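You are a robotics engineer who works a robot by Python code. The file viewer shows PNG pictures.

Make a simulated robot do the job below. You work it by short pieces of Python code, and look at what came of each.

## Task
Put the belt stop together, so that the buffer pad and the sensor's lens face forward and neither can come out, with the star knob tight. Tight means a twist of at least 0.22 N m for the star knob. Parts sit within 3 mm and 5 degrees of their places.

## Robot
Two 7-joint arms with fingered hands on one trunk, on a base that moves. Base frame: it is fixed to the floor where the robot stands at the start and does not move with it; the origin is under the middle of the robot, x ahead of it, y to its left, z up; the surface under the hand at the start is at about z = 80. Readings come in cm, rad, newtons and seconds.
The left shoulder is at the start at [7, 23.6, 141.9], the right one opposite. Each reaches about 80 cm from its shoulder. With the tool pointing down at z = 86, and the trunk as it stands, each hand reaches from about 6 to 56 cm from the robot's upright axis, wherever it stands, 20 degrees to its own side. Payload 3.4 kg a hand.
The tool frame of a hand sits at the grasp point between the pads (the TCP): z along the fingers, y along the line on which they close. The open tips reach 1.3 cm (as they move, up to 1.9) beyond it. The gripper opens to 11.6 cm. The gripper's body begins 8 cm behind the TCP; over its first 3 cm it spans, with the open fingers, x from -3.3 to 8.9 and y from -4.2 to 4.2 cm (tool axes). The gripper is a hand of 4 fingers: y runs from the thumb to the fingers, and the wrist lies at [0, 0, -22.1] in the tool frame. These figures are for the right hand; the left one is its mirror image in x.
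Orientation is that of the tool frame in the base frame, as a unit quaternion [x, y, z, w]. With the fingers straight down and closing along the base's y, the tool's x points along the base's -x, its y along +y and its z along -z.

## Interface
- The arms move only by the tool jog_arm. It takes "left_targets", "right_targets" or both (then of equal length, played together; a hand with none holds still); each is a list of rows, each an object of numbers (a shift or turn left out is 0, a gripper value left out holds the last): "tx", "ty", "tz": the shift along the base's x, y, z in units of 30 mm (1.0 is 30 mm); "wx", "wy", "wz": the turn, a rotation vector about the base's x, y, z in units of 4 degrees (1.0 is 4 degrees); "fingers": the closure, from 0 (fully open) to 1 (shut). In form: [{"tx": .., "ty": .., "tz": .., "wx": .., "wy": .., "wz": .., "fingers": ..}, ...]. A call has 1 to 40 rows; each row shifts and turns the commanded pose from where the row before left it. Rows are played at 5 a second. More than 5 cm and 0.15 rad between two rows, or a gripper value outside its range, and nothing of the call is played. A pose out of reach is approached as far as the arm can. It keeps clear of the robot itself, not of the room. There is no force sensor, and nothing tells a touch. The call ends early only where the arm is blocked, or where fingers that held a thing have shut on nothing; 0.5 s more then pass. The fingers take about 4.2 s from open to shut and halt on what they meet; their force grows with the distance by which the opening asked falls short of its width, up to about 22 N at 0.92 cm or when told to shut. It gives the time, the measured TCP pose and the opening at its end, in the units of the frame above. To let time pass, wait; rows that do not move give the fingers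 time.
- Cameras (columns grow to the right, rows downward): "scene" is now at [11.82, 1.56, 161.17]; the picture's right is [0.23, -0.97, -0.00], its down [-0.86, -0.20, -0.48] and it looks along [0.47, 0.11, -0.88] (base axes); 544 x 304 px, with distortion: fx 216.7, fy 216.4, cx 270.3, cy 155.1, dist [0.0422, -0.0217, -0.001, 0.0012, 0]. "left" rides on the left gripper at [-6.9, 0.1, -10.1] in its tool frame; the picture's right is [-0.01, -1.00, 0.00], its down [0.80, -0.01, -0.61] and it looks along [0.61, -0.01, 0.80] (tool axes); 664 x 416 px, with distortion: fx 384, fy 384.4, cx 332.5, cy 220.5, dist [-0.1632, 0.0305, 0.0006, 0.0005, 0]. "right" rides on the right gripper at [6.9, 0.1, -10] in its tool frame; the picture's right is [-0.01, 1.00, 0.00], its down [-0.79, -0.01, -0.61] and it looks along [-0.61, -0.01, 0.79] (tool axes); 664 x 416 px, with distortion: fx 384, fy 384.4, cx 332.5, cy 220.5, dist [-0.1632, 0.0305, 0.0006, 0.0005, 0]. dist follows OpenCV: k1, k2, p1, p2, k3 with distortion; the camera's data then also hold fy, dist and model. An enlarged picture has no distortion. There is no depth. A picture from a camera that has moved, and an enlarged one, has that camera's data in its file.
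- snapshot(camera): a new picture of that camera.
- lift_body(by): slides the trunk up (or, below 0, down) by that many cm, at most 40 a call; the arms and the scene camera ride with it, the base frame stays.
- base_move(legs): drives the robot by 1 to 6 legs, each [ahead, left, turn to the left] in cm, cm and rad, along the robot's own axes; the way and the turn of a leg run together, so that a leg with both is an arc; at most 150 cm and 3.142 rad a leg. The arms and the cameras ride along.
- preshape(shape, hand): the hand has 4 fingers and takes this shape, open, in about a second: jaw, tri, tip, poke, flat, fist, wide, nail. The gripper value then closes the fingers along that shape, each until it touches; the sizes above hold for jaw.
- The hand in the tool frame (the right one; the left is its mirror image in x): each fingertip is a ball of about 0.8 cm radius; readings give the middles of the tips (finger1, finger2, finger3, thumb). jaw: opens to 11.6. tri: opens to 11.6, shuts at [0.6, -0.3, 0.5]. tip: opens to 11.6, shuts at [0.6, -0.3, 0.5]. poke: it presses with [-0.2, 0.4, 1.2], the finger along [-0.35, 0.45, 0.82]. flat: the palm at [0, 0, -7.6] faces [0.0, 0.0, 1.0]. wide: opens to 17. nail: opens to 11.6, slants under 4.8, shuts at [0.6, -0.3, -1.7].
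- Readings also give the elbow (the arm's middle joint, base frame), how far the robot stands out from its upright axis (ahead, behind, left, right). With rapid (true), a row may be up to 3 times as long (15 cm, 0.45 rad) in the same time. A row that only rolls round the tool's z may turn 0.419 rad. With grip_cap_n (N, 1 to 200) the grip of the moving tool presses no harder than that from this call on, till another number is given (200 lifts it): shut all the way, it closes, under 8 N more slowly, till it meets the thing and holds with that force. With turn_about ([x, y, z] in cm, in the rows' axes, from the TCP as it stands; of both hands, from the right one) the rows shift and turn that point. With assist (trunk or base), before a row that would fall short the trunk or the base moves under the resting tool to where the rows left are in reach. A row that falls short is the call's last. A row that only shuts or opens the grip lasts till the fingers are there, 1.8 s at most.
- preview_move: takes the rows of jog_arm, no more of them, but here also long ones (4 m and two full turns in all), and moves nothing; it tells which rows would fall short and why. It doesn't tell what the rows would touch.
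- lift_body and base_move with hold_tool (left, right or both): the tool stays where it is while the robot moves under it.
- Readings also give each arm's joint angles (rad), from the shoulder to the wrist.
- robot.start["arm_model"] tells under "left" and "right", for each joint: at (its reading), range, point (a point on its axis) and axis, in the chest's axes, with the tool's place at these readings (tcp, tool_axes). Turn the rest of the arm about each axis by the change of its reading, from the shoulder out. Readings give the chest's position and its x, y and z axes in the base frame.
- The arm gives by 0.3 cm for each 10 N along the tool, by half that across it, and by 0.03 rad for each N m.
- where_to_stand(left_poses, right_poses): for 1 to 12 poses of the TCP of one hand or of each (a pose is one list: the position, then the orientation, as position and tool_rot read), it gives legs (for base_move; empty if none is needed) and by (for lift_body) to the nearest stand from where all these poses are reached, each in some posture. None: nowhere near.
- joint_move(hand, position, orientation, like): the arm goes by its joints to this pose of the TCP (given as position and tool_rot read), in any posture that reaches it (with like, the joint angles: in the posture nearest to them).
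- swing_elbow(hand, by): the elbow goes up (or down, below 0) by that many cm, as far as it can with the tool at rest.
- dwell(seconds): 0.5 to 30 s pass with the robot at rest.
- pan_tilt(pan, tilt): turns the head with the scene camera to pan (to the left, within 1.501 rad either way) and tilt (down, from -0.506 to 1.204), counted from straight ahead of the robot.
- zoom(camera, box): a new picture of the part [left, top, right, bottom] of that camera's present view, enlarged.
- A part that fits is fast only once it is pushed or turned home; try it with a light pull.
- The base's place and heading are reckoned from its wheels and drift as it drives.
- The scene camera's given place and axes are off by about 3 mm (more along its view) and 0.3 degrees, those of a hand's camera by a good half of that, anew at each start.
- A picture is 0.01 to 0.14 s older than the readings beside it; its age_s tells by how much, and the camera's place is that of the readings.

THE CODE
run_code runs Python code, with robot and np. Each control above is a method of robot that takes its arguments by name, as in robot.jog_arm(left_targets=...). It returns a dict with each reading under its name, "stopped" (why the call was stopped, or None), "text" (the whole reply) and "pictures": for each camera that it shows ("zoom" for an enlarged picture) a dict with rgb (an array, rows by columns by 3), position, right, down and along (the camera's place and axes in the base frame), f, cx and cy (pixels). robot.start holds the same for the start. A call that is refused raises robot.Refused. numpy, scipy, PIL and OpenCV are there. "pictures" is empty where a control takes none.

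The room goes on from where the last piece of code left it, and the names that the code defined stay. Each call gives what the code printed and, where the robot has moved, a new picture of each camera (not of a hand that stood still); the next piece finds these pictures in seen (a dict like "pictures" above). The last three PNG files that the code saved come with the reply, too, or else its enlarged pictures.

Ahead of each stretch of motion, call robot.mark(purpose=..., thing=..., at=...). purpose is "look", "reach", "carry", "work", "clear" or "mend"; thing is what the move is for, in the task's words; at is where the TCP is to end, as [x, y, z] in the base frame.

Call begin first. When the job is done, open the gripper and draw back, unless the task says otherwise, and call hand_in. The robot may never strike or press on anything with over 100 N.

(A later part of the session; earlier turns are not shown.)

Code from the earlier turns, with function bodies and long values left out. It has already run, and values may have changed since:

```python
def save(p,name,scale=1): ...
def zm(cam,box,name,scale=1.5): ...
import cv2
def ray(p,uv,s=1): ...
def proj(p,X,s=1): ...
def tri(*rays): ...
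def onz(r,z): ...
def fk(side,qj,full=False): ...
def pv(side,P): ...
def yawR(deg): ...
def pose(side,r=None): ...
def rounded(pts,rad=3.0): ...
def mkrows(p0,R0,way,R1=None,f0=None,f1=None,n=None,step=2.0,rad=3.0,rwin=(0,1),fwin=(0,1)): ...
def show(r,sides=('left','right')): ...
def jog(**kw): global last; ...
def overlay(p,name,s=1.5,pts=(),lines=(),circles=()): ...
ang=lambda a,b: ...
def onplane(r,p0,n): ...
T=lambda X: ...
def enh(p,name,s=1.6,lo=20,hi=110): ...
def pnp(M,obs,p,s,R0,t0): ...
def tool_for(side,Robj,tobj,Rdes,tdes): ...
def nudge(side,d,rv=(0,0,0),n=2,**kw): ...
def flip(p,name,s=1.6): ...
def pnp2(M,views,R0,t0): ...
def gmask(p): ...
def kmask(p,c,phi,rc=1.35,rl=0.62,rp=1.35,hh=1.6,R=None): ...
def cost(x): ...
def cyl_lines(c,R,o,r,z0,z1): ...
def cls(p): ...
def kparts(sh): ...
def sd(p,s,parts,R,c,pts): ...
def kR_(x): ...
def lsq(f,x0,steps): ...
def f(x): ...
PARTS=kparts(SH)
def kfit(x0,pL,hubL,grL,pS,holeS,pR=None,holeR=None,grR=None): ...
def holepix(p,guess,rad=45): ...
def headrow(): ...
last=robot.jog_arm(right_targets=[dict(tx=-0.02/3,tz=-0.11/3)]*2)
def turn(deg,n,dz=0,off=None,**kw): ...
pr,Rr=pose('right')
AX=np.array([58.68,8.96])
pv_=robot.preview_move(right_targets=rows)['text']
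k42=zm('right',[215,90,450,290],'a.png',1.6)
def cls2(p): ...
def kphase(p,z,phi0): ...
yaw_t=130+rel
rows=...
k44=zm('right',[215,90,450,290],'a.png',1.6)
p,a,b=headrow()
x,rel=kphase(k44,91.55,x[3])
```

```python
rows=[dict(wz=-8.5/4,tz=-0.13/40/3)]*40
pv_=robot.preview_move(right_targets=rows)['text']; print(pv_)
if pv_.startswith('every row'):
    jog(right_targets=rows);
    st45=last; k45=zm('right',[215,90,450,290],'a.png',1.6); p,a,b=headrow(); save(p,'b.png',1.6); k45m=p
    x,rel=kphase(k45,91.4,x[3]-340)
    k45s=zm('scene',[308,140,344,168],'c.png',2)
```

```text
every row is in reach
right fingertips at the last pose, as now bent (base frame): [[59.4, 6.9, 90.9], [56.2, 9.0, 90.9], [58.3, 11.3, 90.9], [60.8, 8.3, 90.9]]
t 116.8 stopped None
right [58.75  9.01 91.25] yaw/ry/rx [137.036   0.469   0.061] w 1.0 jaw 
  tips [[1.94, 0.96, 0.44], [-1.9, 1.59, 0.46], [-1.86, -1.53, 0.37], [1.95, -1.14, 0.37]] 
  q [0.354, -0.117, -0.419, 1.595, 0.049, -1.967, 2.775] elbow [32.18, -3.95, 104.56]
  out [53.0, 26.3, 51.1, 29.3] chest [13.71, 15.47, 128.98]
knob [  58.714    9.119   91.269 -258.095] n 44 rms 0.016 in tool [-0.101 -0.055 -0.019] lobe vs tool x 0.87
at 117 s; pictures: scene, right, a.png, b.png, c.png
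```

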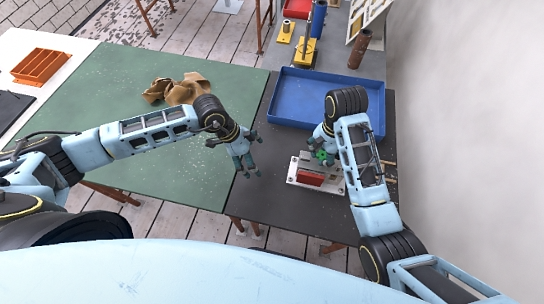

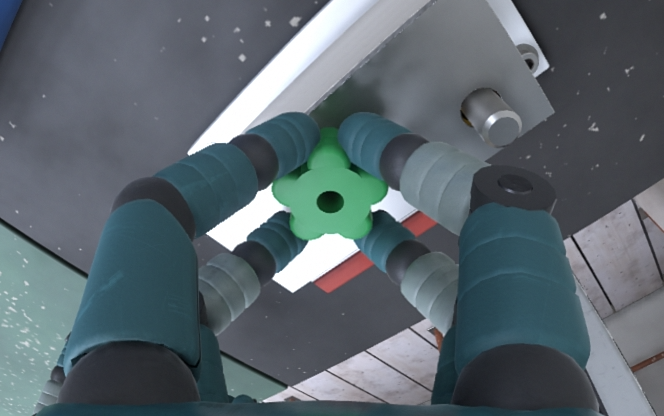

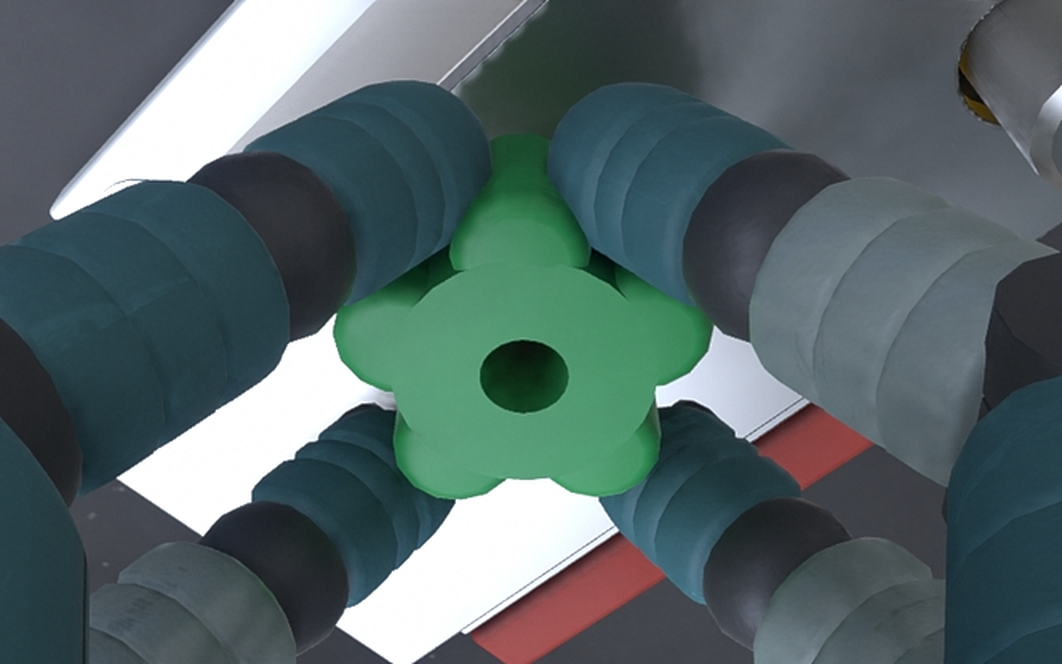

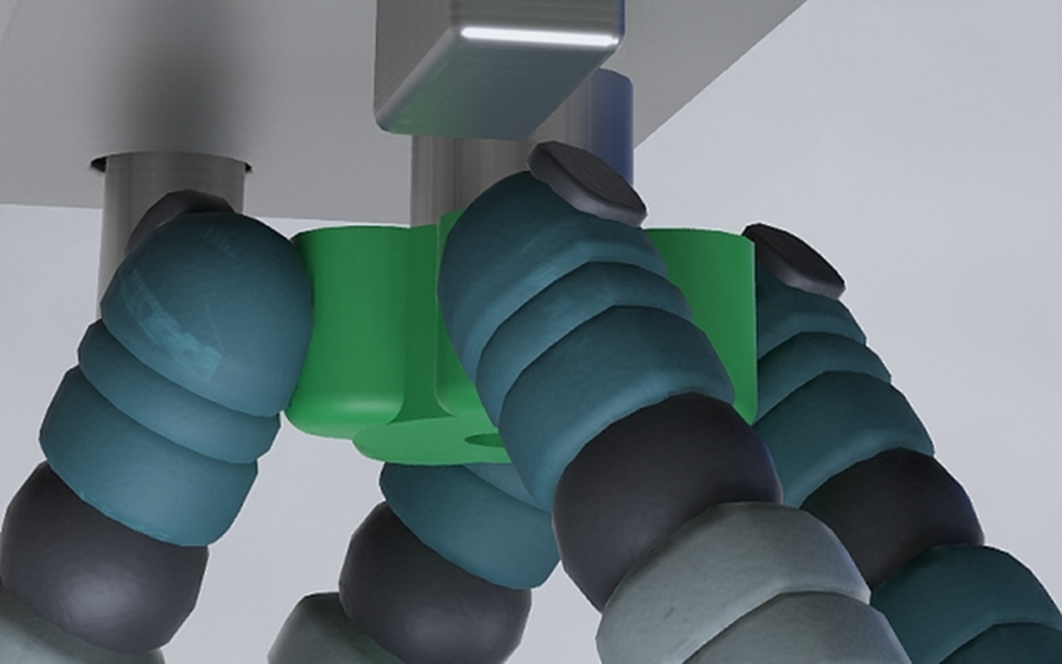

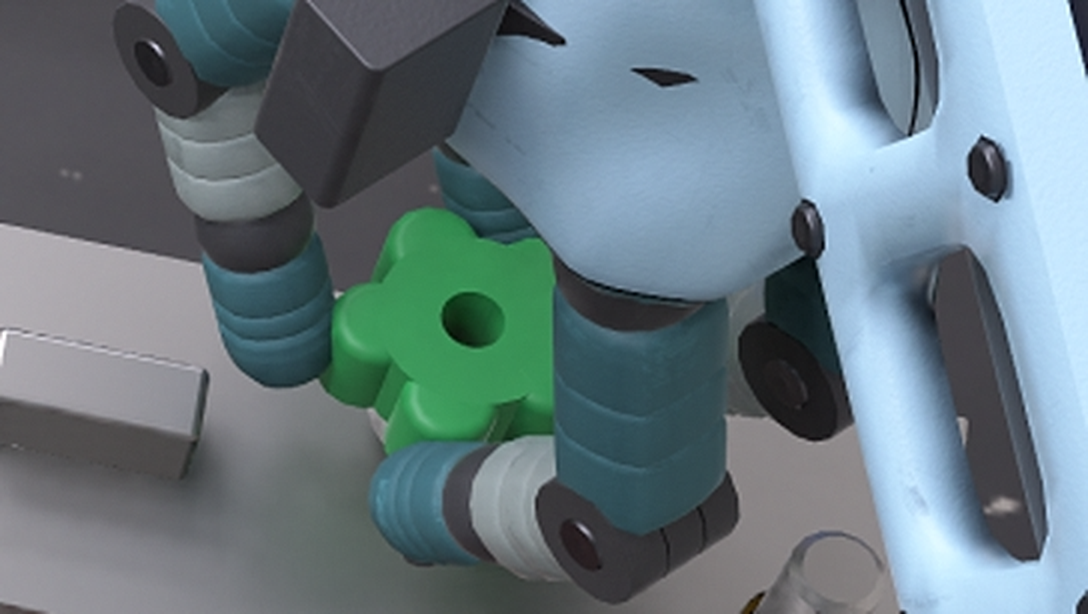

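```python
print('plug hole z',onplane(ray(k45m,(171,166),1.6),[56.47,3.65,0],[0,1,0]),'hub bottom',onplane(ray(k45m,(633,82),1.6),[59.6,9.2,0],[0,1,0]),'knob top',onplane(ray(k45m,(520,440),1.6),[58.7,9.02,0],[0,1,0]))
rows=[dict(fingers=0.72),dict(tz=0.22/3,wz=1,fingers=0.68),dict(tz=0.22/3,wz=2,fingers=0.66)]+[dict(wz=21/4)]*16+[dict(tz=-0.2/3,wz=2,fingers=0.68),dict(tz=-0.2/3,wz=1,fingers=0.7)]
pv_=robot.preview_move(right_targets=rows)['text']; print(pv_)
if pv_.startswith('every row'):
    jog(right_targets=rows);
    k46=zm('right',[215,90,450,290],'a.png',1.6)
    x,rel=kphase(k46,91.4,x[3])
    if abs(rel)<5:
        jog(right_targets=[dict(fingers=1.0)]);
        st47=last; k47=zm('right',[215,90,450,290],'c.png',1.6); x,rel=kphase(k47,91.4,x[3])
    p,a,b=headrow(); save(p,'b.png',1.6)
```

```text
plug hole z [56.425  3.65  88.39 ] hub bottom [59.559  9.2   88.663] knob top [58.676  9.02  91.417]
every row is in reach
right fingertips at the last pose, as now bent (base frame): [[59.4, 6.9, 90.9], [56.2, 9.0, 90.9], [58.3, 11.3, 90.9], [60.8, 8.4, 90.9]]
t 122.3 stopped None
right [58.82  8.82 91.28] yaw/ry/rx [136.824   0.275  -0.384] w 3.48 jaw 
  tips [[1.92, 2.49, 0.38], [-1.88, 2.52, 0.3], [-1.91, -2.46, 0.37], [1.89, -2.59, 0.47]] 
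  q [1.07, 0.447, -1.426, 1.597, 1.117, -1.51, -2.824] elbow [43.19, -17.48, 116.9]
  out [53.0, 26.3, 51.1, 39.4] chest [13.74, 15.42, 128.99]
knob [  58.718    9.168   91.369 -258.484] n 123 rms 0.019 in tool [-0.312 -0.183 -0.091] lobe vs tool x 0.69
t 124.1 stopped None
right [58.71  8.91 91.23] yaw/ry/rx [136.674   0.233  -0.277] w 0.82 jaw 
  tips [[1.92, 0.93, 0.41], [-1.93, 1.58, 0.51], [-1.85, -1.76, 0.38], [1.91, -0.95, 0.47]] 
  q [1.068, 0.445, -1.426, 1.595, 1.117, -1.508, -2.822] elbow [43.19, -17.48, 116.9]
  out [53.0, 26.3, 51.1, 39.3] chest [13.76, 15.44, 128.99]
knob [  58.691    9.232   91.264 -258.67 ] n 43 rms 0.022 in tool [-0.234 -0.221 -0.036] lobe vs tool x 0.66
at 124 s; pictures: scene, a.png, c.png, b.png
```

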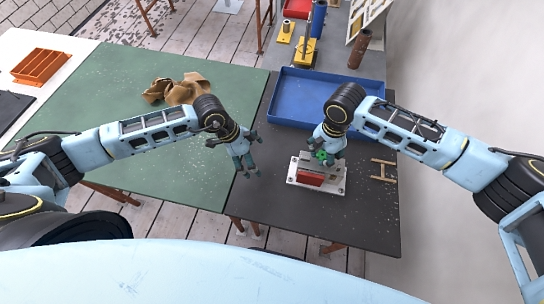

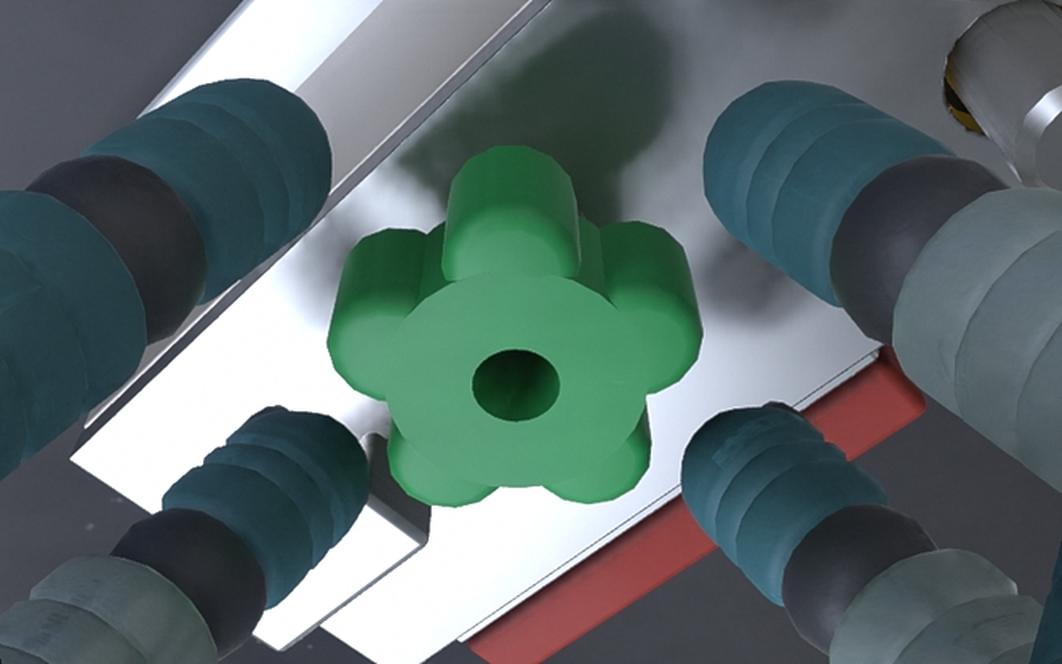

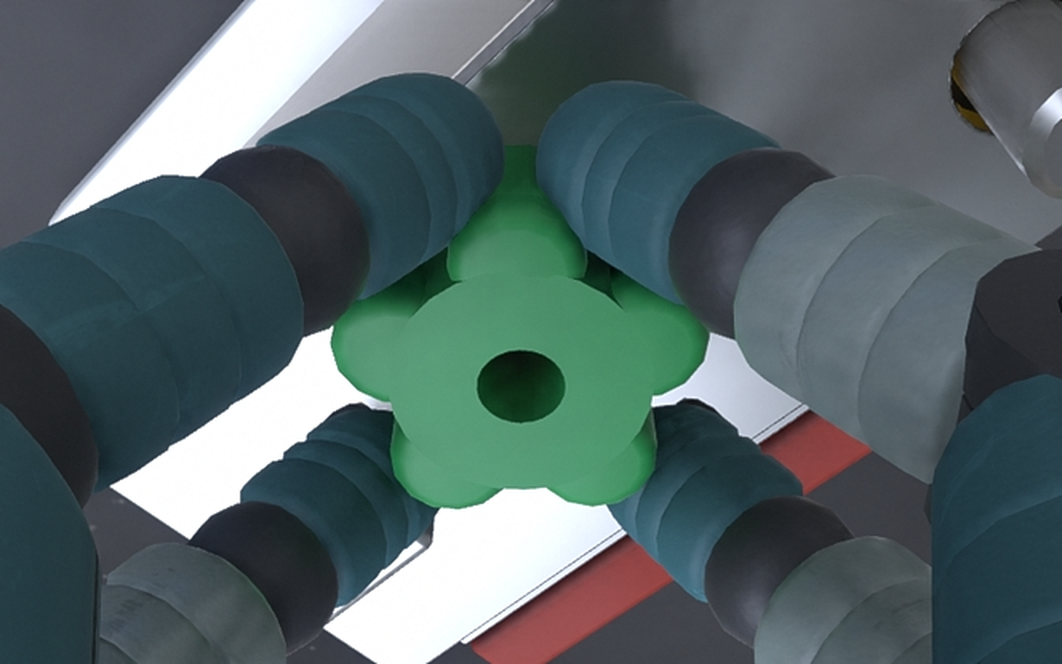

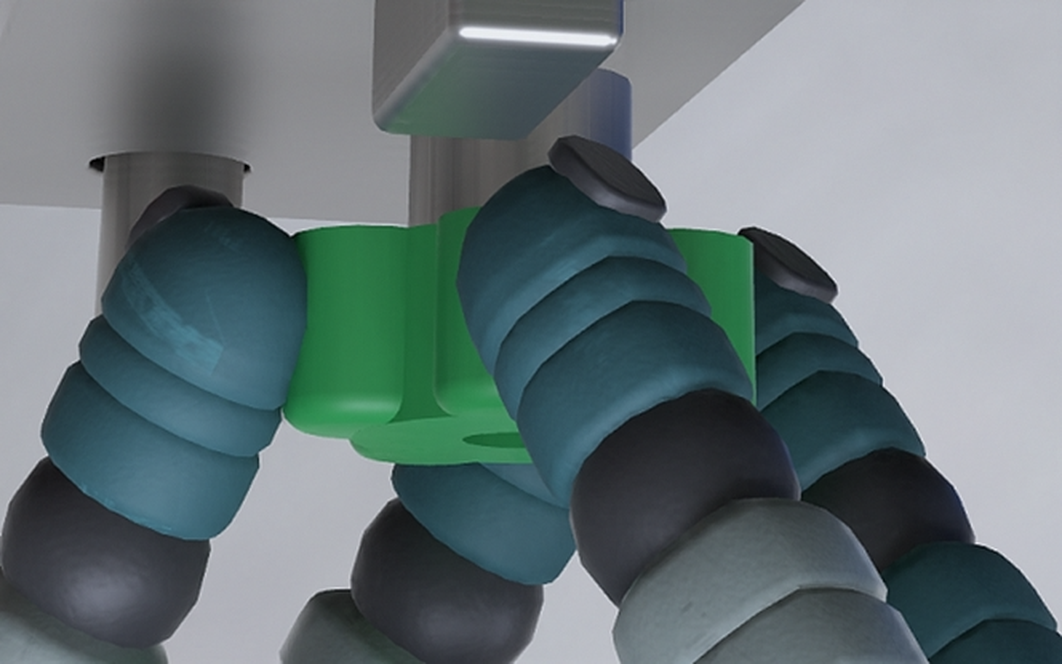

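```python
done=0
for n in (20,12,10):
    rows=[dict(wz=-8.5/4,tz=-0.1/42/3)]*n
    pv_=robot.preview_move(right_targets=rows)['text']
    if not pv_.startswith('every row'): print(pv_); break
    jog(right_targets=rows); done+=8.5*n
    kk=zm('right',[215,90,450,290],'a.png',1.6); x,rel=kphase(kk,91.3,x[3]-8.5*n)
    if rel>3 or last['stopped']: break
print(done); st48=last; k48=kk; p,a,b=headrow(); save(p,'b.png',1.6); k48m=p
k48s=zm('scene',[308,140,344,168],'c.png',2)
```

```text
t 128.6 stopped None
right [58.62  9.07 91.25] yaw/ry/rx [-32.993   0.22    0.065] w 0.73 jaw 
  tips [[1.89, 0.96, 0.35], [-1.93, 1.58, 0.51], [-1.96, -1.58, 0.36], [1.91, -0.95, 0.47]] 
  q [0.759, 0.347, -1.033, 1.597, 0.817, -1.726, -0.017] elbow [39.5, -15.2, 110.61]
  out [50.6, 26.3, 51.1, 37.8] chest [13.7, 15.57, 128.8]
knob [  58.784    8.938   91.325 -428.321] n 44 rms 0.029 in tool [-0.21  -0.022 -0.076] lobe vs tool x 0.67
t 131.5 stopped None
right [58.71  8.87 91.1 ] yaw/ry/rx [-135.439    0.212   -0.087] w 0.75 jaw 
  tips [[1.87, 0.9, 0.37], [-1.93, 1.58, 0.51], [-1.96, -1.58, 0.36], [1.91, -0.95, 0.47]] 
  q [0.525, 0.157, -0.712, 1.6, 0.471, -1.89, 1.552] elbow [36.09, -10.78, 106.43]
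  out [53.0, 26.3, 51.2, 32.7] chest [13.75, 15.6, 128.76]
knob [  58.584    8.993   91.165 -530.776] n 42 rms 0.026 in tool [-0.004 -0.176 -0.065] lobe vs tool x 0.66
t 134.0 stopped None
right [58.69  8.88 91.18] yaw/ry/rx [139.76    0.118  -0.323] w 0.76 jaw 
  tips [[1.87, 0.9, 0.37], [-1.93, 1.58, 0.51], [-1.96, -1.58, 0.36], [1.91, -0.95, 0.47]] 
  q [0.358, -0.108, -0.433, 1.597, 0.056, -1.967, 2.738] elbow [32.15, -4.08, 104.72]
  out [53.3, 26.3, 51.1, 29.3] chest [13.73, 15.44, 128.81]
knob [  58.582    9.266   91.07  -615.388] n 41 rms 0.023 in tool [-0.332 -0.225  0.108] lobe vs tool x 0.85
357.0
at 134 s; pictures: scene, right, a.png, b.png, c.png
```

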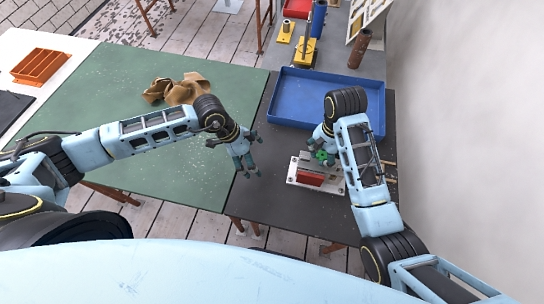

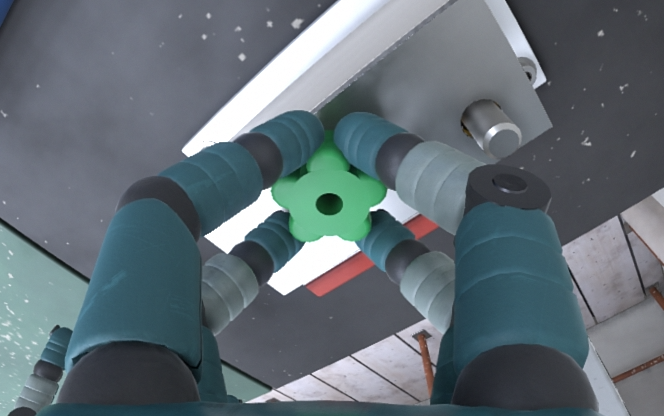

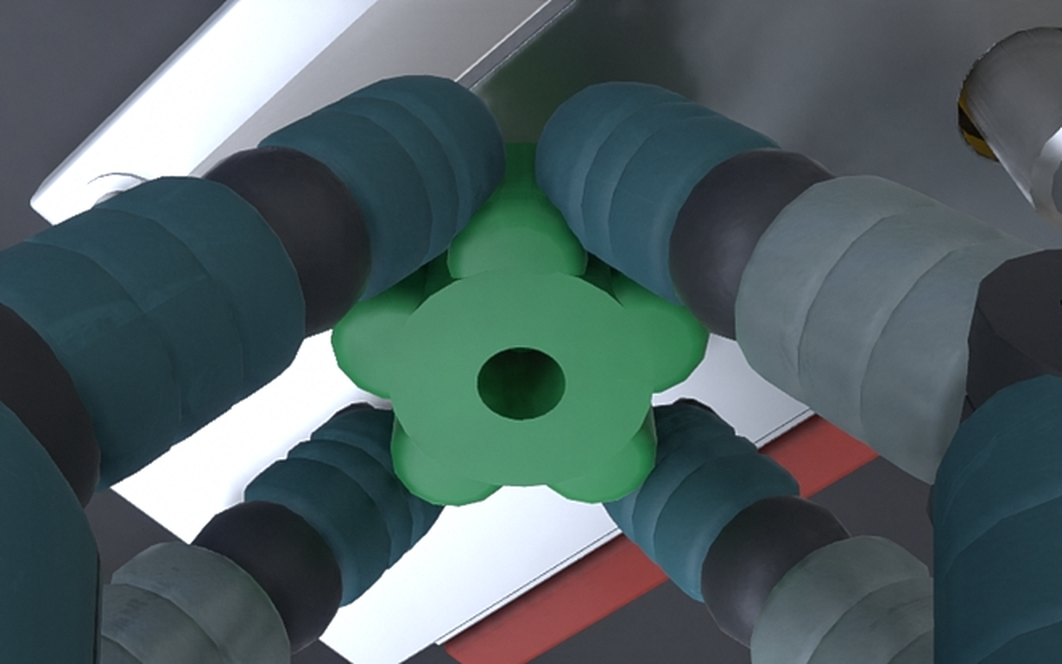

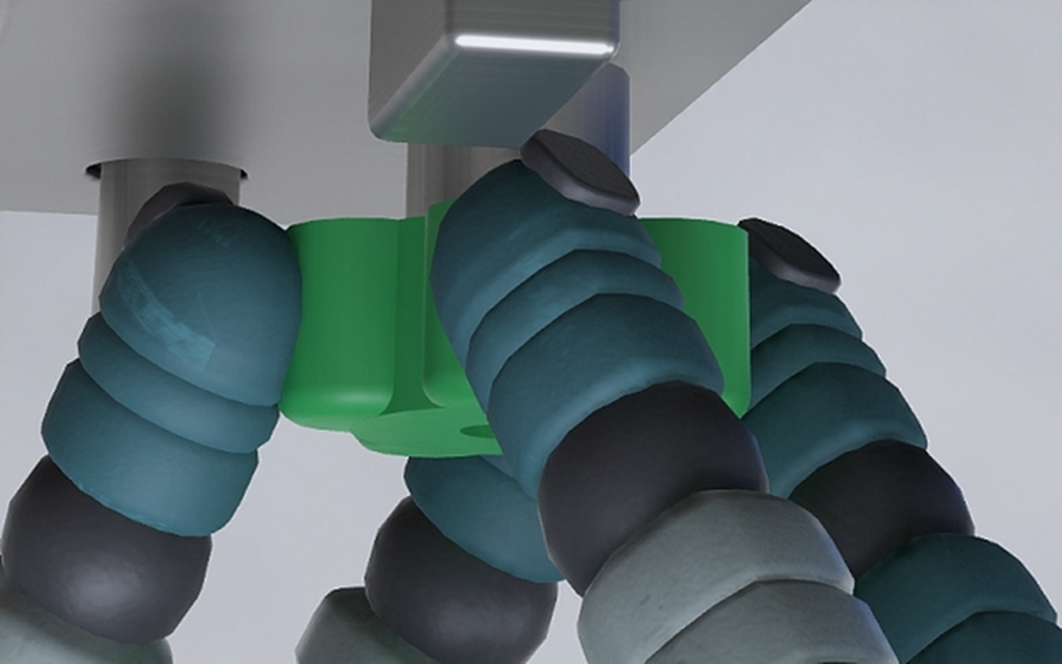

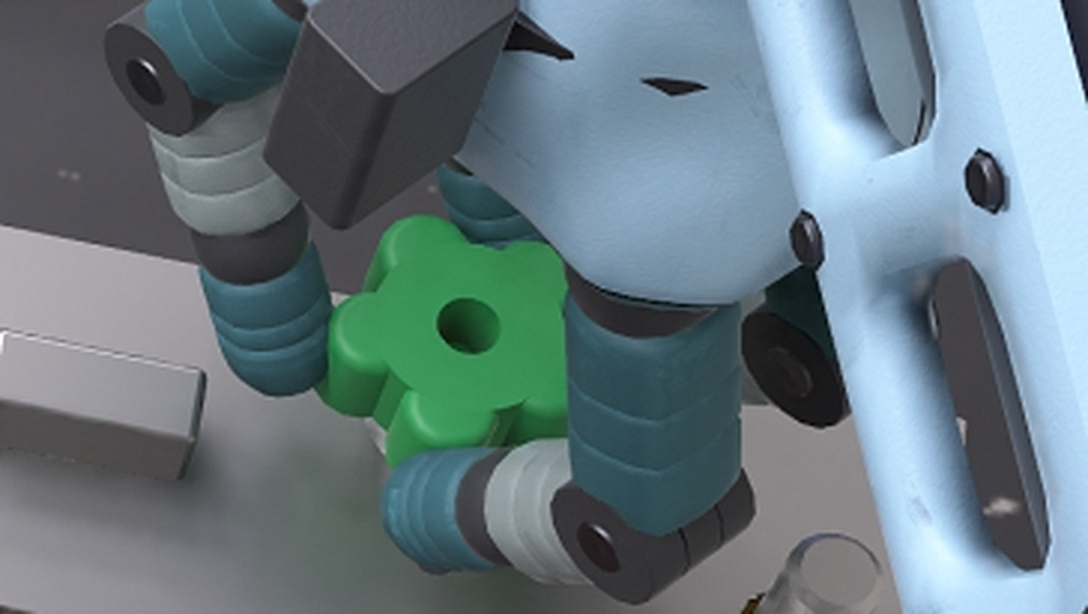

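```python
rows=[dict(fingers=0.72),dict(tz=0.26/3,wz=1,fingers=0.68),dict(tz=0.26/3,wz=2,fingers=0.66)]+[dict(wz=264/13/4)]*13+[dict(tz=-0.24/3,wz=2,fingers=0.69),dict(tz=-0.24/3,wz=1.15,fingers=0.72)]
pv_=robot.preview_move(right_targets=rows)['text']; print(pv_)
pr,Rr=pose('right')
for yaw in (139.8,68):
    tp=pr+yawR(yaw).apply([[1.9,2.45,0.45],[-1.9,2.45,0.45],[-1.9,-2.45,0.45],[1.9,-2.45,0.45]])
    print(yaw,[round(float(np.linalg.norm(t-np.clip(t,[56.95,12.15,88.6],[58.12,15.2,90.0]))),2) for t in tp])
gl=zm('left',[318,332,352,354],'a.png',1.6)
```

```text
every row is in reach
right fingertips at the last pose, as now bent (base frame): [[57.2, 7.5, 90.9], [57.9, 11.3, 90.8], [60.9, 10.1, 90.9], [58.8, 6.8, 90.8]]
139.8 [6.42, 4.19, 1.03, 4.52]
68 [4.36, 0.94, 4.36, 6.36]
at 134 s; pictures: scene, a.png
```

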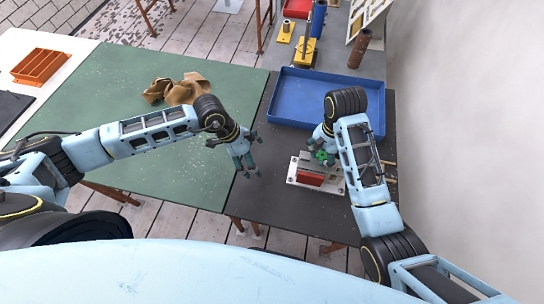

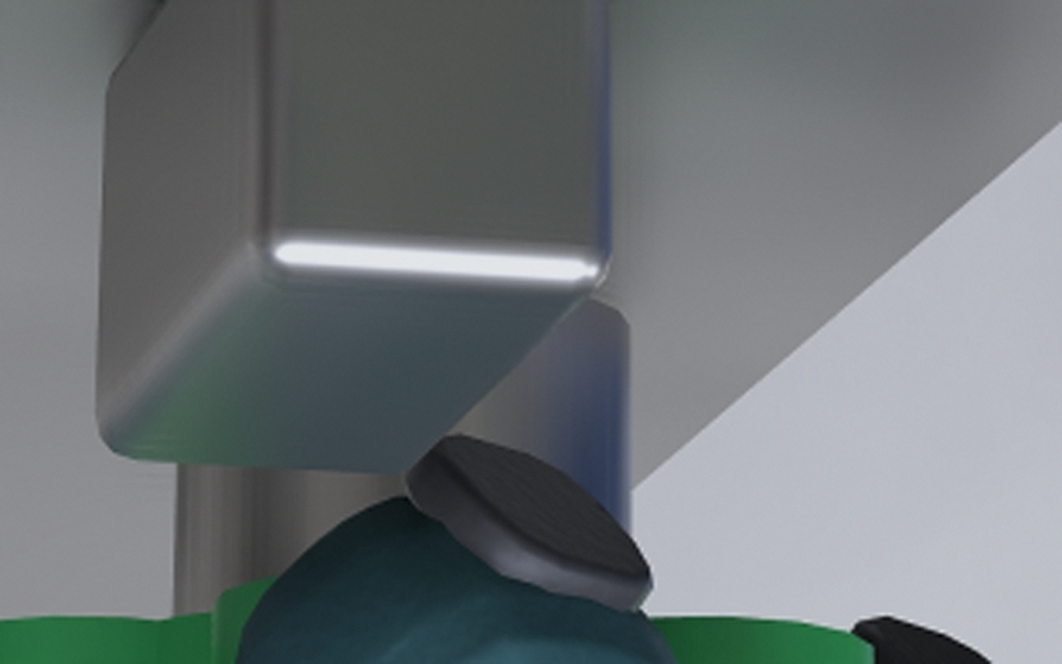

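```python
rows=[dict(fingers=0.77),dict(tz=0.28/3,wz=0.5,fingers=0.72),dict(tz=0.26/3,wz=2,fingers=0.67)]+[dict(wz=21.1/4)]*16+[dict(tz=-0.2/3,wz=2,fingers=0.72),dict(tx=-0.05/3,ty=0.05/3,tz=-0.28/3,wz=1.2,fingers=0.76)]
pv_=robot.preview_move(right_targets=rows)['text']; print(pv_)
if pv_.startswith('every row'):
    jog(right_targets=rows);
    k49=zm('right',[215,90,450,290],'a.png',1.6)
    x,rel=kphase(k49,91.25,x[3])
    if abs(rel)<5:
        jog(right_targets=[dict(fingers=1.0)],grip_cap_n=200);
        st50=last; k50=zm('right',[215,90,450,290],'c.png',1.6); x,rel=kphase(k50,91.25,x[3])
    p,a,b=headrow(); save(p,'b.png',1.6)
```

```text
every row is in reach
right fingertips at the last pose, as now bent (base frame): [[59.5, 7.0, 91.0], [56.2, 8.9, 90.9], [58.2, 11.4, 91.0], [60.7, 8.4, 90.9]]
t 139.5 stopped None
right [58.74  8.99 91.4 ] yaw/ry/rx [140.376   0.216   0.078] w 2.68 jaw 
  tips [[1.87, 2.19, 0.5], [-1.96, 2.22, 0.54], [-1.89, -2.04, 0.43], [1.85, -2.12, 0.55]] 
  q [1.079, 0.45, -1.435, 1.6, 1.131, -1.499, -2.882] elbow [43.19, -17.27, 116.84]
  out [53.3, 26.3, 51.1, 39.4] chest [13.73, 15.41, 128.92]
knob [  58.847    8.919   91.376 -616.643] n 118 rms 0.059 in tool [ 0.127 -0.014  0.024] lobe vs tool x -1.02
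t 141.2 stopped None
right [58.68  9.01 91.35] yaw/ry/rx [140.376   0.362   0.009] w 1.08 jaw 
  tips [[1.85, 1.02, 0.4], [-1.89, 1.41, 0.4], [-1.9, -1.49, 0.4], [1.9, -0.95, 0.37]] 
  q [1.079, 0.449, -1.435, 1.599, 1.131, -1.499, -2.88] elbow [43.39, -17.46, 116.81]
  out [53.2, 26.3, 51.1, 39.4] chest [13.73, 15.43, 128.92]
knob [  58.753    9.043   91.21  -615.506] n 40 rms 0.019 in tool [ 0.036 -0.072  0.14 ] lobe vs tool x 0.12
at 141 s; pictures: scene, right, a.png, c.png, b.png
```

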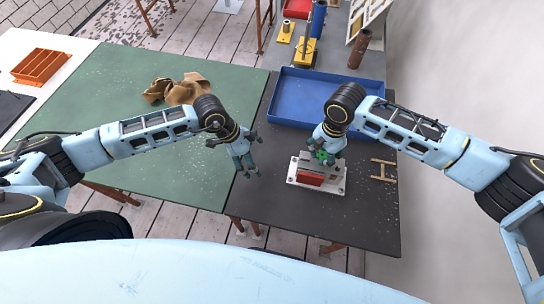

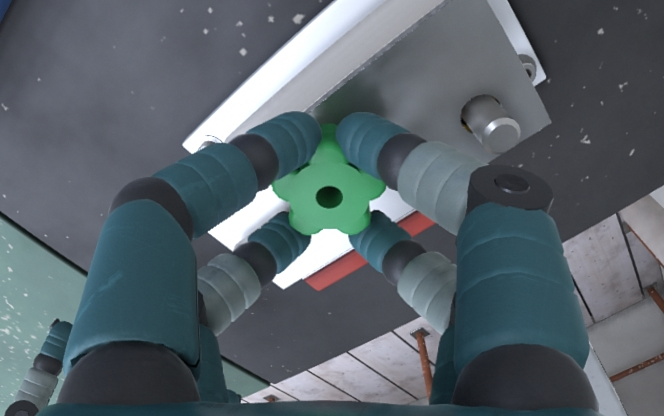

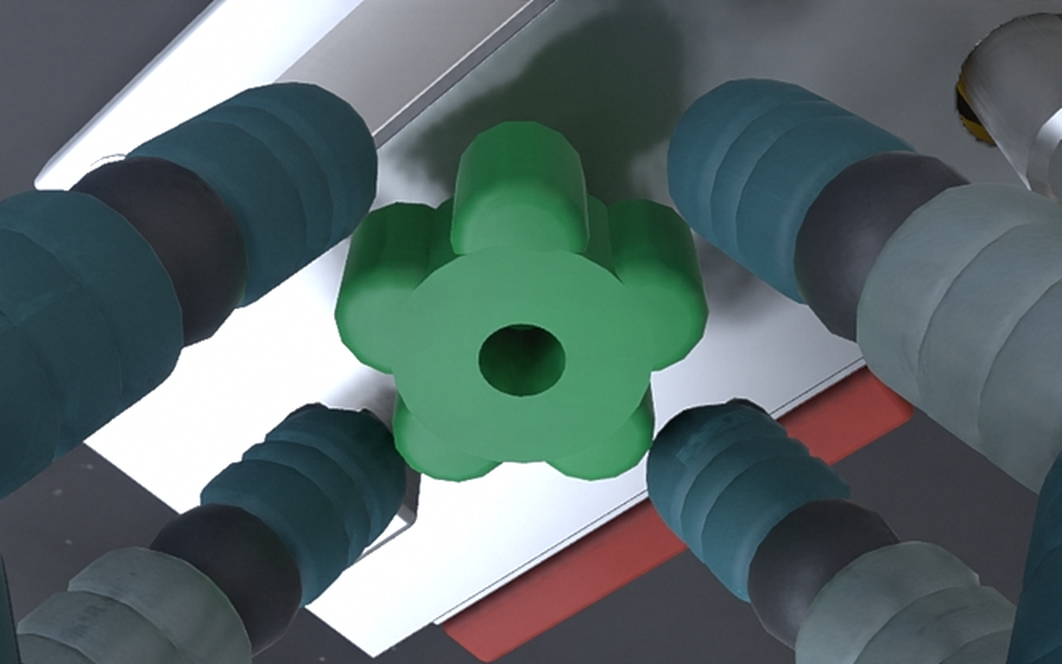

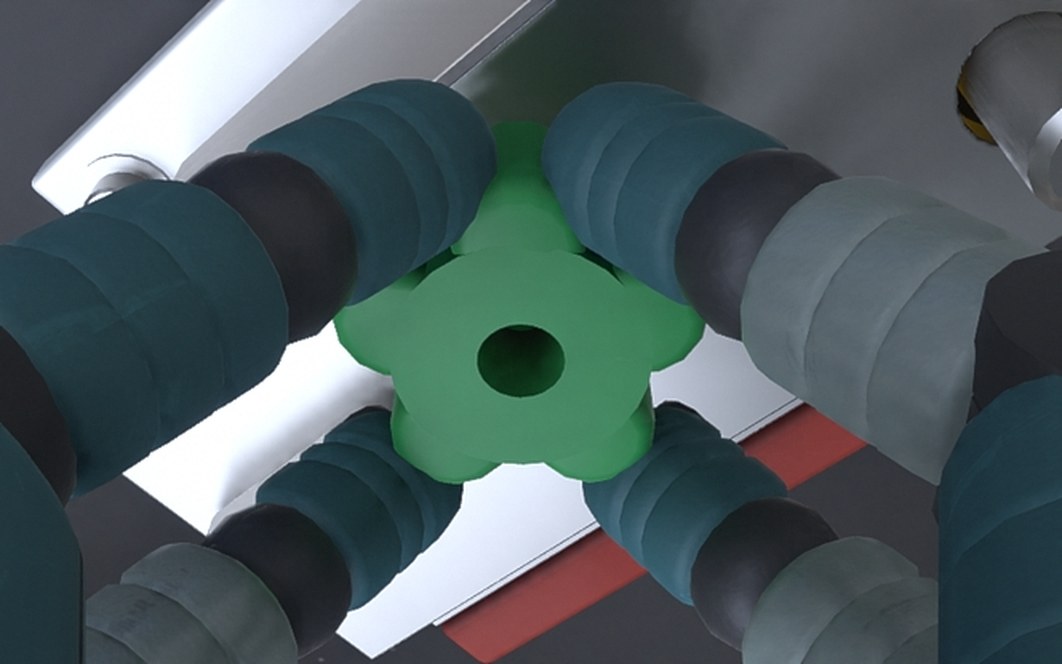

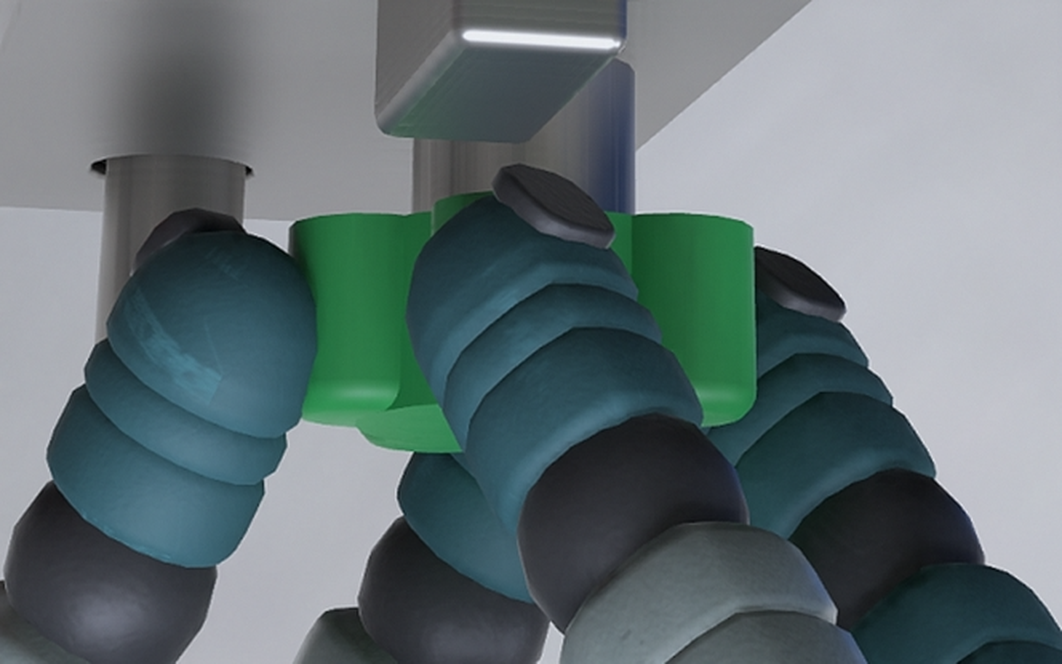

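```python
done=0; yaw0=140.376
def yaw_now(): 
    xt=pose('right')[1].apply([1,0,0]); return np.degrees(np.arctan2(-xt[1],-xt[0]))
for i in range(10):
    rows=[dict(wz=-8/4,tz=(-0.03 if i<4 else -0.011)/4/3)]*4
    last=robot.jog_arm(right_targets=rows); done+=32
    kk=zm('right',[215,90,450,290],'a.png',1.6)
    print(done,last['stopped'],last['right_position'],'yaw lag',round((yaw_now()-(yaw0-done)+180)%360-180,2),last['right_fingertips'])
    x,rel=kphase(kk,91.25,x[3]-32)
    if abs(rel)>2 or last['stopped']: break
st51=last; k51=kk; p,a,b=headrow(); save(p,'b.png',1.6); k51m=p
k51s=zm('scene',[290,136,354,190],'c.png',2)
```

```text
32 None [58.71, 9.05, 91.34] yaw lag 0.02 [[1.85, 1.02, 0.4], [-1.89, 1.41, 0.4], [-1.9, -1.49, 0.4], [1.9, -0.95, 0.37]]
knob [  58.748    9.093   91.252 -647.501] n 40 rms 0.025 in tool [-0.029 -0.051  0.087] lobe vs tool x 0.11
64 None [58.66, 9.07, 91.3] yaw lag -0.02 [[1.85, 1.02, 0.4], [-1.89, 1.41, 0.4], [-1.9, -1.49, 0.4], [1.9, -0.95, 0.37]]
knob [  58.514    7.652   92.832 -679.269] n 57 rms 0.065 in tool [ 1.416 -0.182 -1.53 ] lobe vs tool x 0.38
96 None [58.7, 9.07, 91.31] yaw lag -0.07 [[1.85, 1.02, 0.4], [-1.89, 1.41, 0.4], [-1.9, -1.49, 0.4], [1.9, -0.95, 0.37]]
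knob [  58.751    8.817   91.351 -711.069] n 42 rms 0.032 in tool [ 0.141 -0.216 -0.042] lobe vs tool x 0.63
128 None [58.7, 8.97, 91.3] yaw lag -0.09 [[1.91, 0.87, 0.43], [-1.87, 1.29, 0.39], [-1.96, -1.36, 0.38], [1.9, -0.95, 0.37]]
knob [  58.305    8.81    91.83  -743.297] n 44 rms 0.061 in tool [ 0.418 -0.071 -0.531] lobe vs tool x 0.41
160 None [58.72, 8.89, 91.22] yaw lag 0.04 [[1.91, 0.87, 0.43], [-1.87, 1.29, 0.39], [-1.96, -1.36, 0.38], [1.9, -0.95, 0.37]]
knob [  58.701    8.966   91.195 -774.603] n 39 rms 0.024 in tool [0.044 0.065 0.025] lobe vs tool x 0.98
192 None [58.7, 8.84, 91.2] yaw lag 0.19 [[1.91, 0.87, 0.43], [-1.87, 1.29, 0.39], [-1.84, -1.38, 0.27], [1.9, -0.95, 0.37]]
knob [  58.693    9.014   91.284 -806.169] n 37 rms 0.026 in tool [ 0.141  0.103 -0.085] lobe vs tool x 1.27
224 None [58.64, 8.76, 91.19] yaw lag -0.05 [[1.91, 0.87, 0.43], [-1.87, 1.29, 0.39], [-1.84, -1.38, 0.27], [1.9, -0.95, 0.37]]
knob [  58.59     8.938   91.145 -838.179] n 38 rms 0.022 in tool [ 0.182 -0.03   0.045] lobe vs tool x 1.5
256 None [58.59, 8.76, 91.18] yaw lag 0.05 [[1.91, 0.87, 0.43], [-1.87, 1.29, 0.39], [-1.84, -1.38, 0.27], [1.9, -0.95, 0.37]]
knob [  58.653    9.011   91.199 -870.156] n 37 rms 0.021 in tool [ 0.253 -0.052 -0.019] lobe vs tool x 1.42
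288 None [58.61, 8.88, 91.24] yaw lag -0.22 [[1.91, 0.87, 0.43], [-1.85, 1.46, 0.46], [-1.89, -1.38, 0.38], [1.88, -1.13, 0.43]]
knob [  58.754    9.175   91.146 -901.851] n 36 rms 0.021 in tool [ 0.279 -0.173  0.095] lobe vs tool x 1.99
320 None [58.66, 8.95, 91.2] yaw lag -0.03 [[1.91, 0.87, 0.43], [-1.85, 1.46, 0.46], [-1.89, -1.38, 0.38], [1.99, -1.05, 0.44]]
knob [  58.671    8.989   91.276 -933.798] n 37 rms 0.016 in tool [ 0.011 -0.039 -0.076] lobe vs tool x 1.86
at 154 s; pictures: scene, right, a.png, b.png, c.png
```

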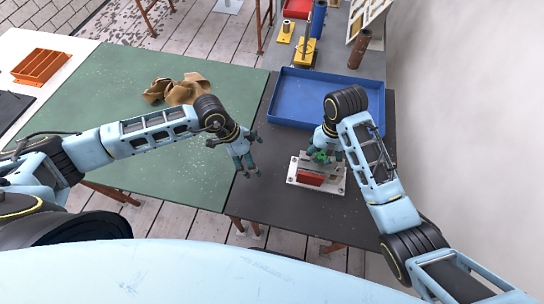

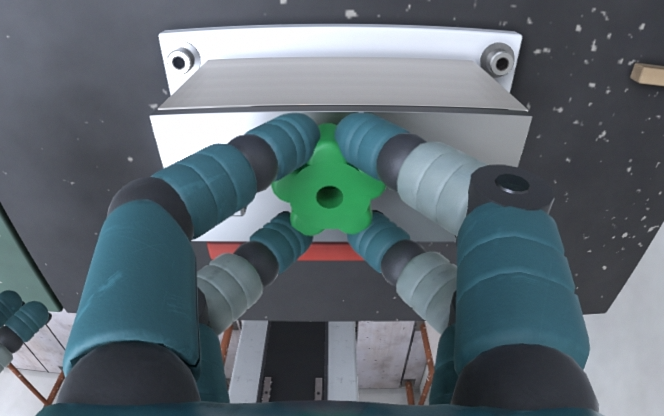

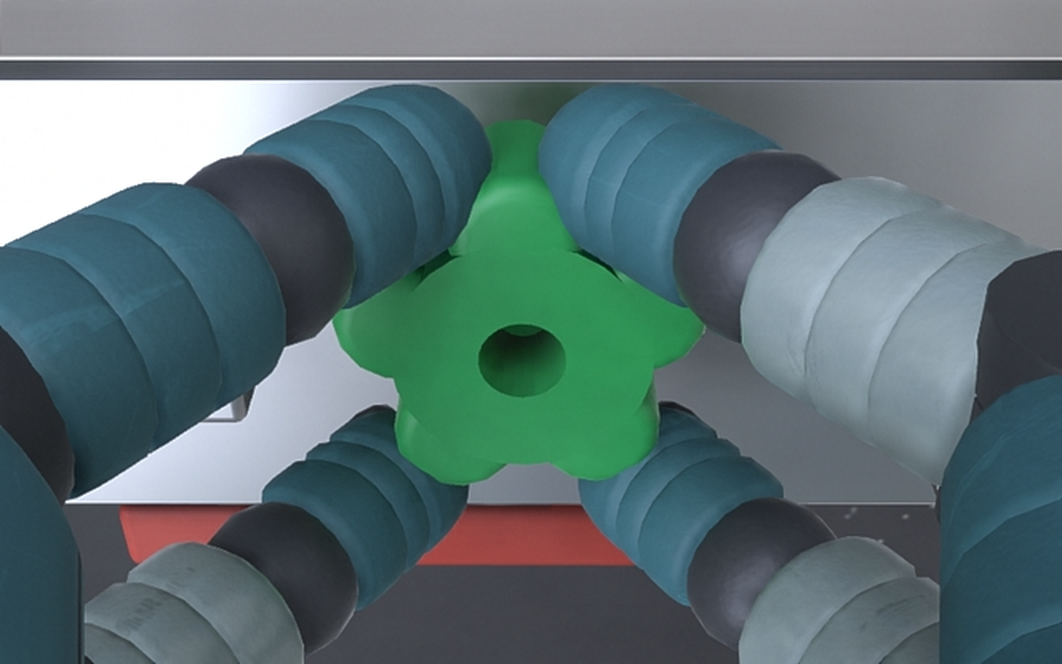

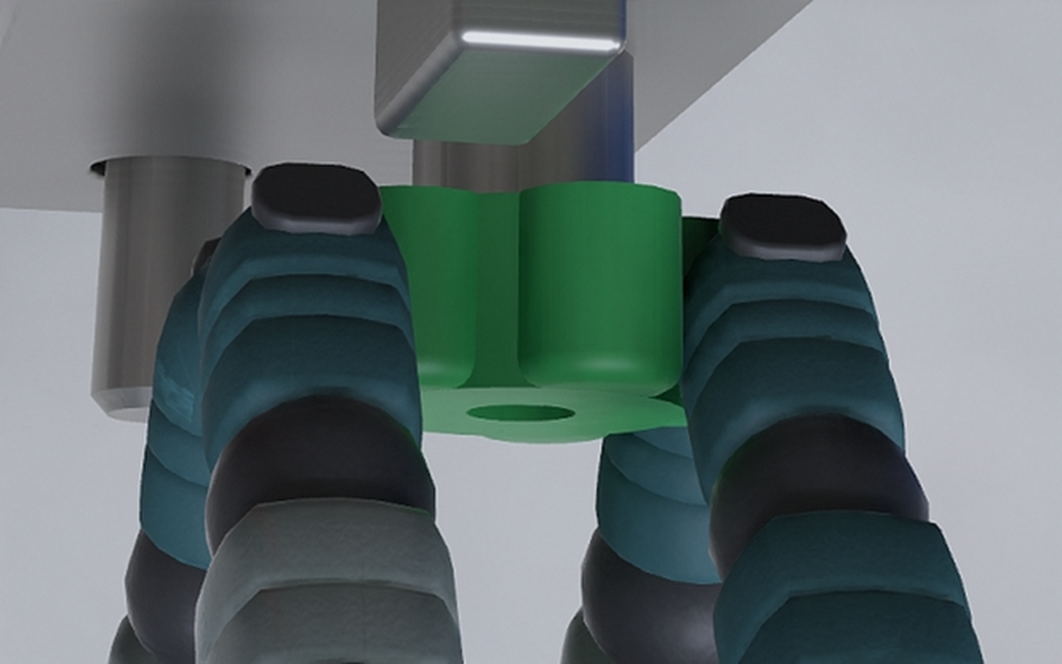

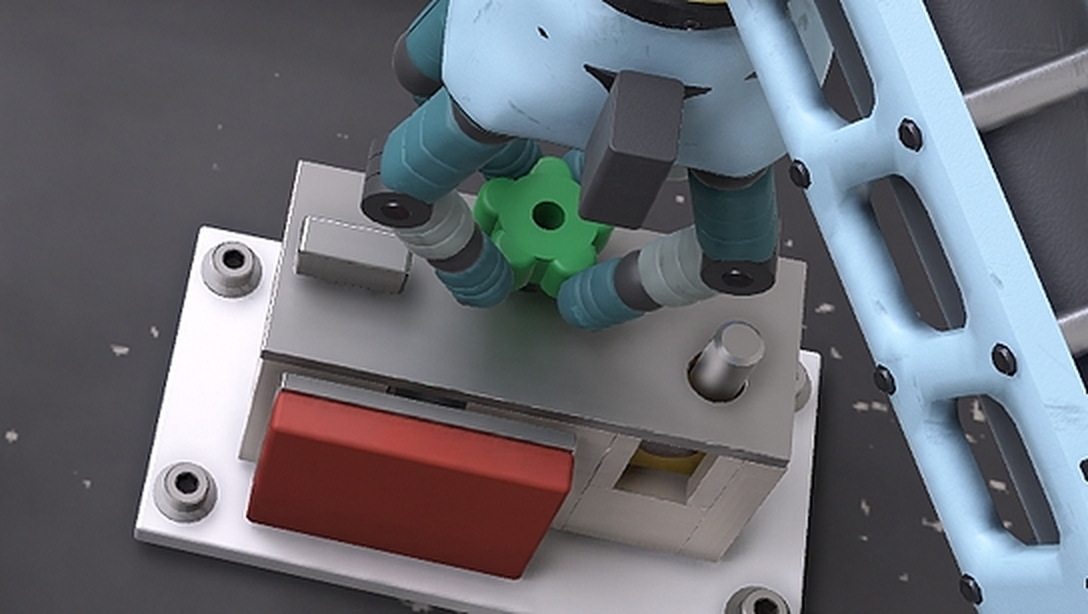

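```python
print(last['right_joint angles'])
for i in range(2):
    rows=[dict(wz=-8/4)]*3
    pv_=robot.preview_move(right_targets=rows)['text']
    if not pv_.startswith('every row'): print(pv_); break
    last=robot.jog_arm(right_targets=rows); done+=24
    kk=zm('right',[215,90,450,290],'a.png',1.6)
    print(done,last['stopped'],last['right_position'],'yaw lag',round((yaw_now()-(yaw0-done)+180)%360-180,2),last['right_fingertips'],last['right_joint angles'])
    x,rel=kphase(kk,91.2,x[3]-24)
    if abs(rel)>4 or last['stopped']: break
st52=last; k52=kk; p,a,b=headrow(); save(p,'b.png',1.6); k52m=p
k52w=zm('left',[270,295,390,385],'c.png',1.6)
```

```text
[0.429, 0.028, -0.564, 1.597, 0.267, -1.943, 2.182]
344 None [58.66, 8.98, 91.21] yaw lag -0.03 [[1.91, 0.87, 0.43], [-1.85, 1.46, 0.46], [-1.89, -1.38, 0.38], [1.82, -1.1, 0.37]] [0.387, -0.04, -0.494, 1.602, 0.159, -1.958, 2.524]
knob [  58.754    9.196   91.192 -957.782] n 38 rms 0.018 in tool [-0.    -0.236  0.019] lobe vs tool x 1.87
368 None [58.64, 9.07, 91.04] yaw lag -0.02 [[1.88, 0.95, 0.49], [-1.85, 1.46, 0.46], [-1.89, -1.38, 0.38], [1.94, -0.92, 0.37]] [0.354, -0.12, -0.419, 1.593, 0.042, -1.969, 2.859]
knob [  58.652    9.276   91.219 -981.747] n 38 rms 0.018 in tool [-0.145 -0.147 -0.18 ] lobe vs tool x 1.9
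at 156 s; pictures: scene, right, a.png, b.png, c.png
```

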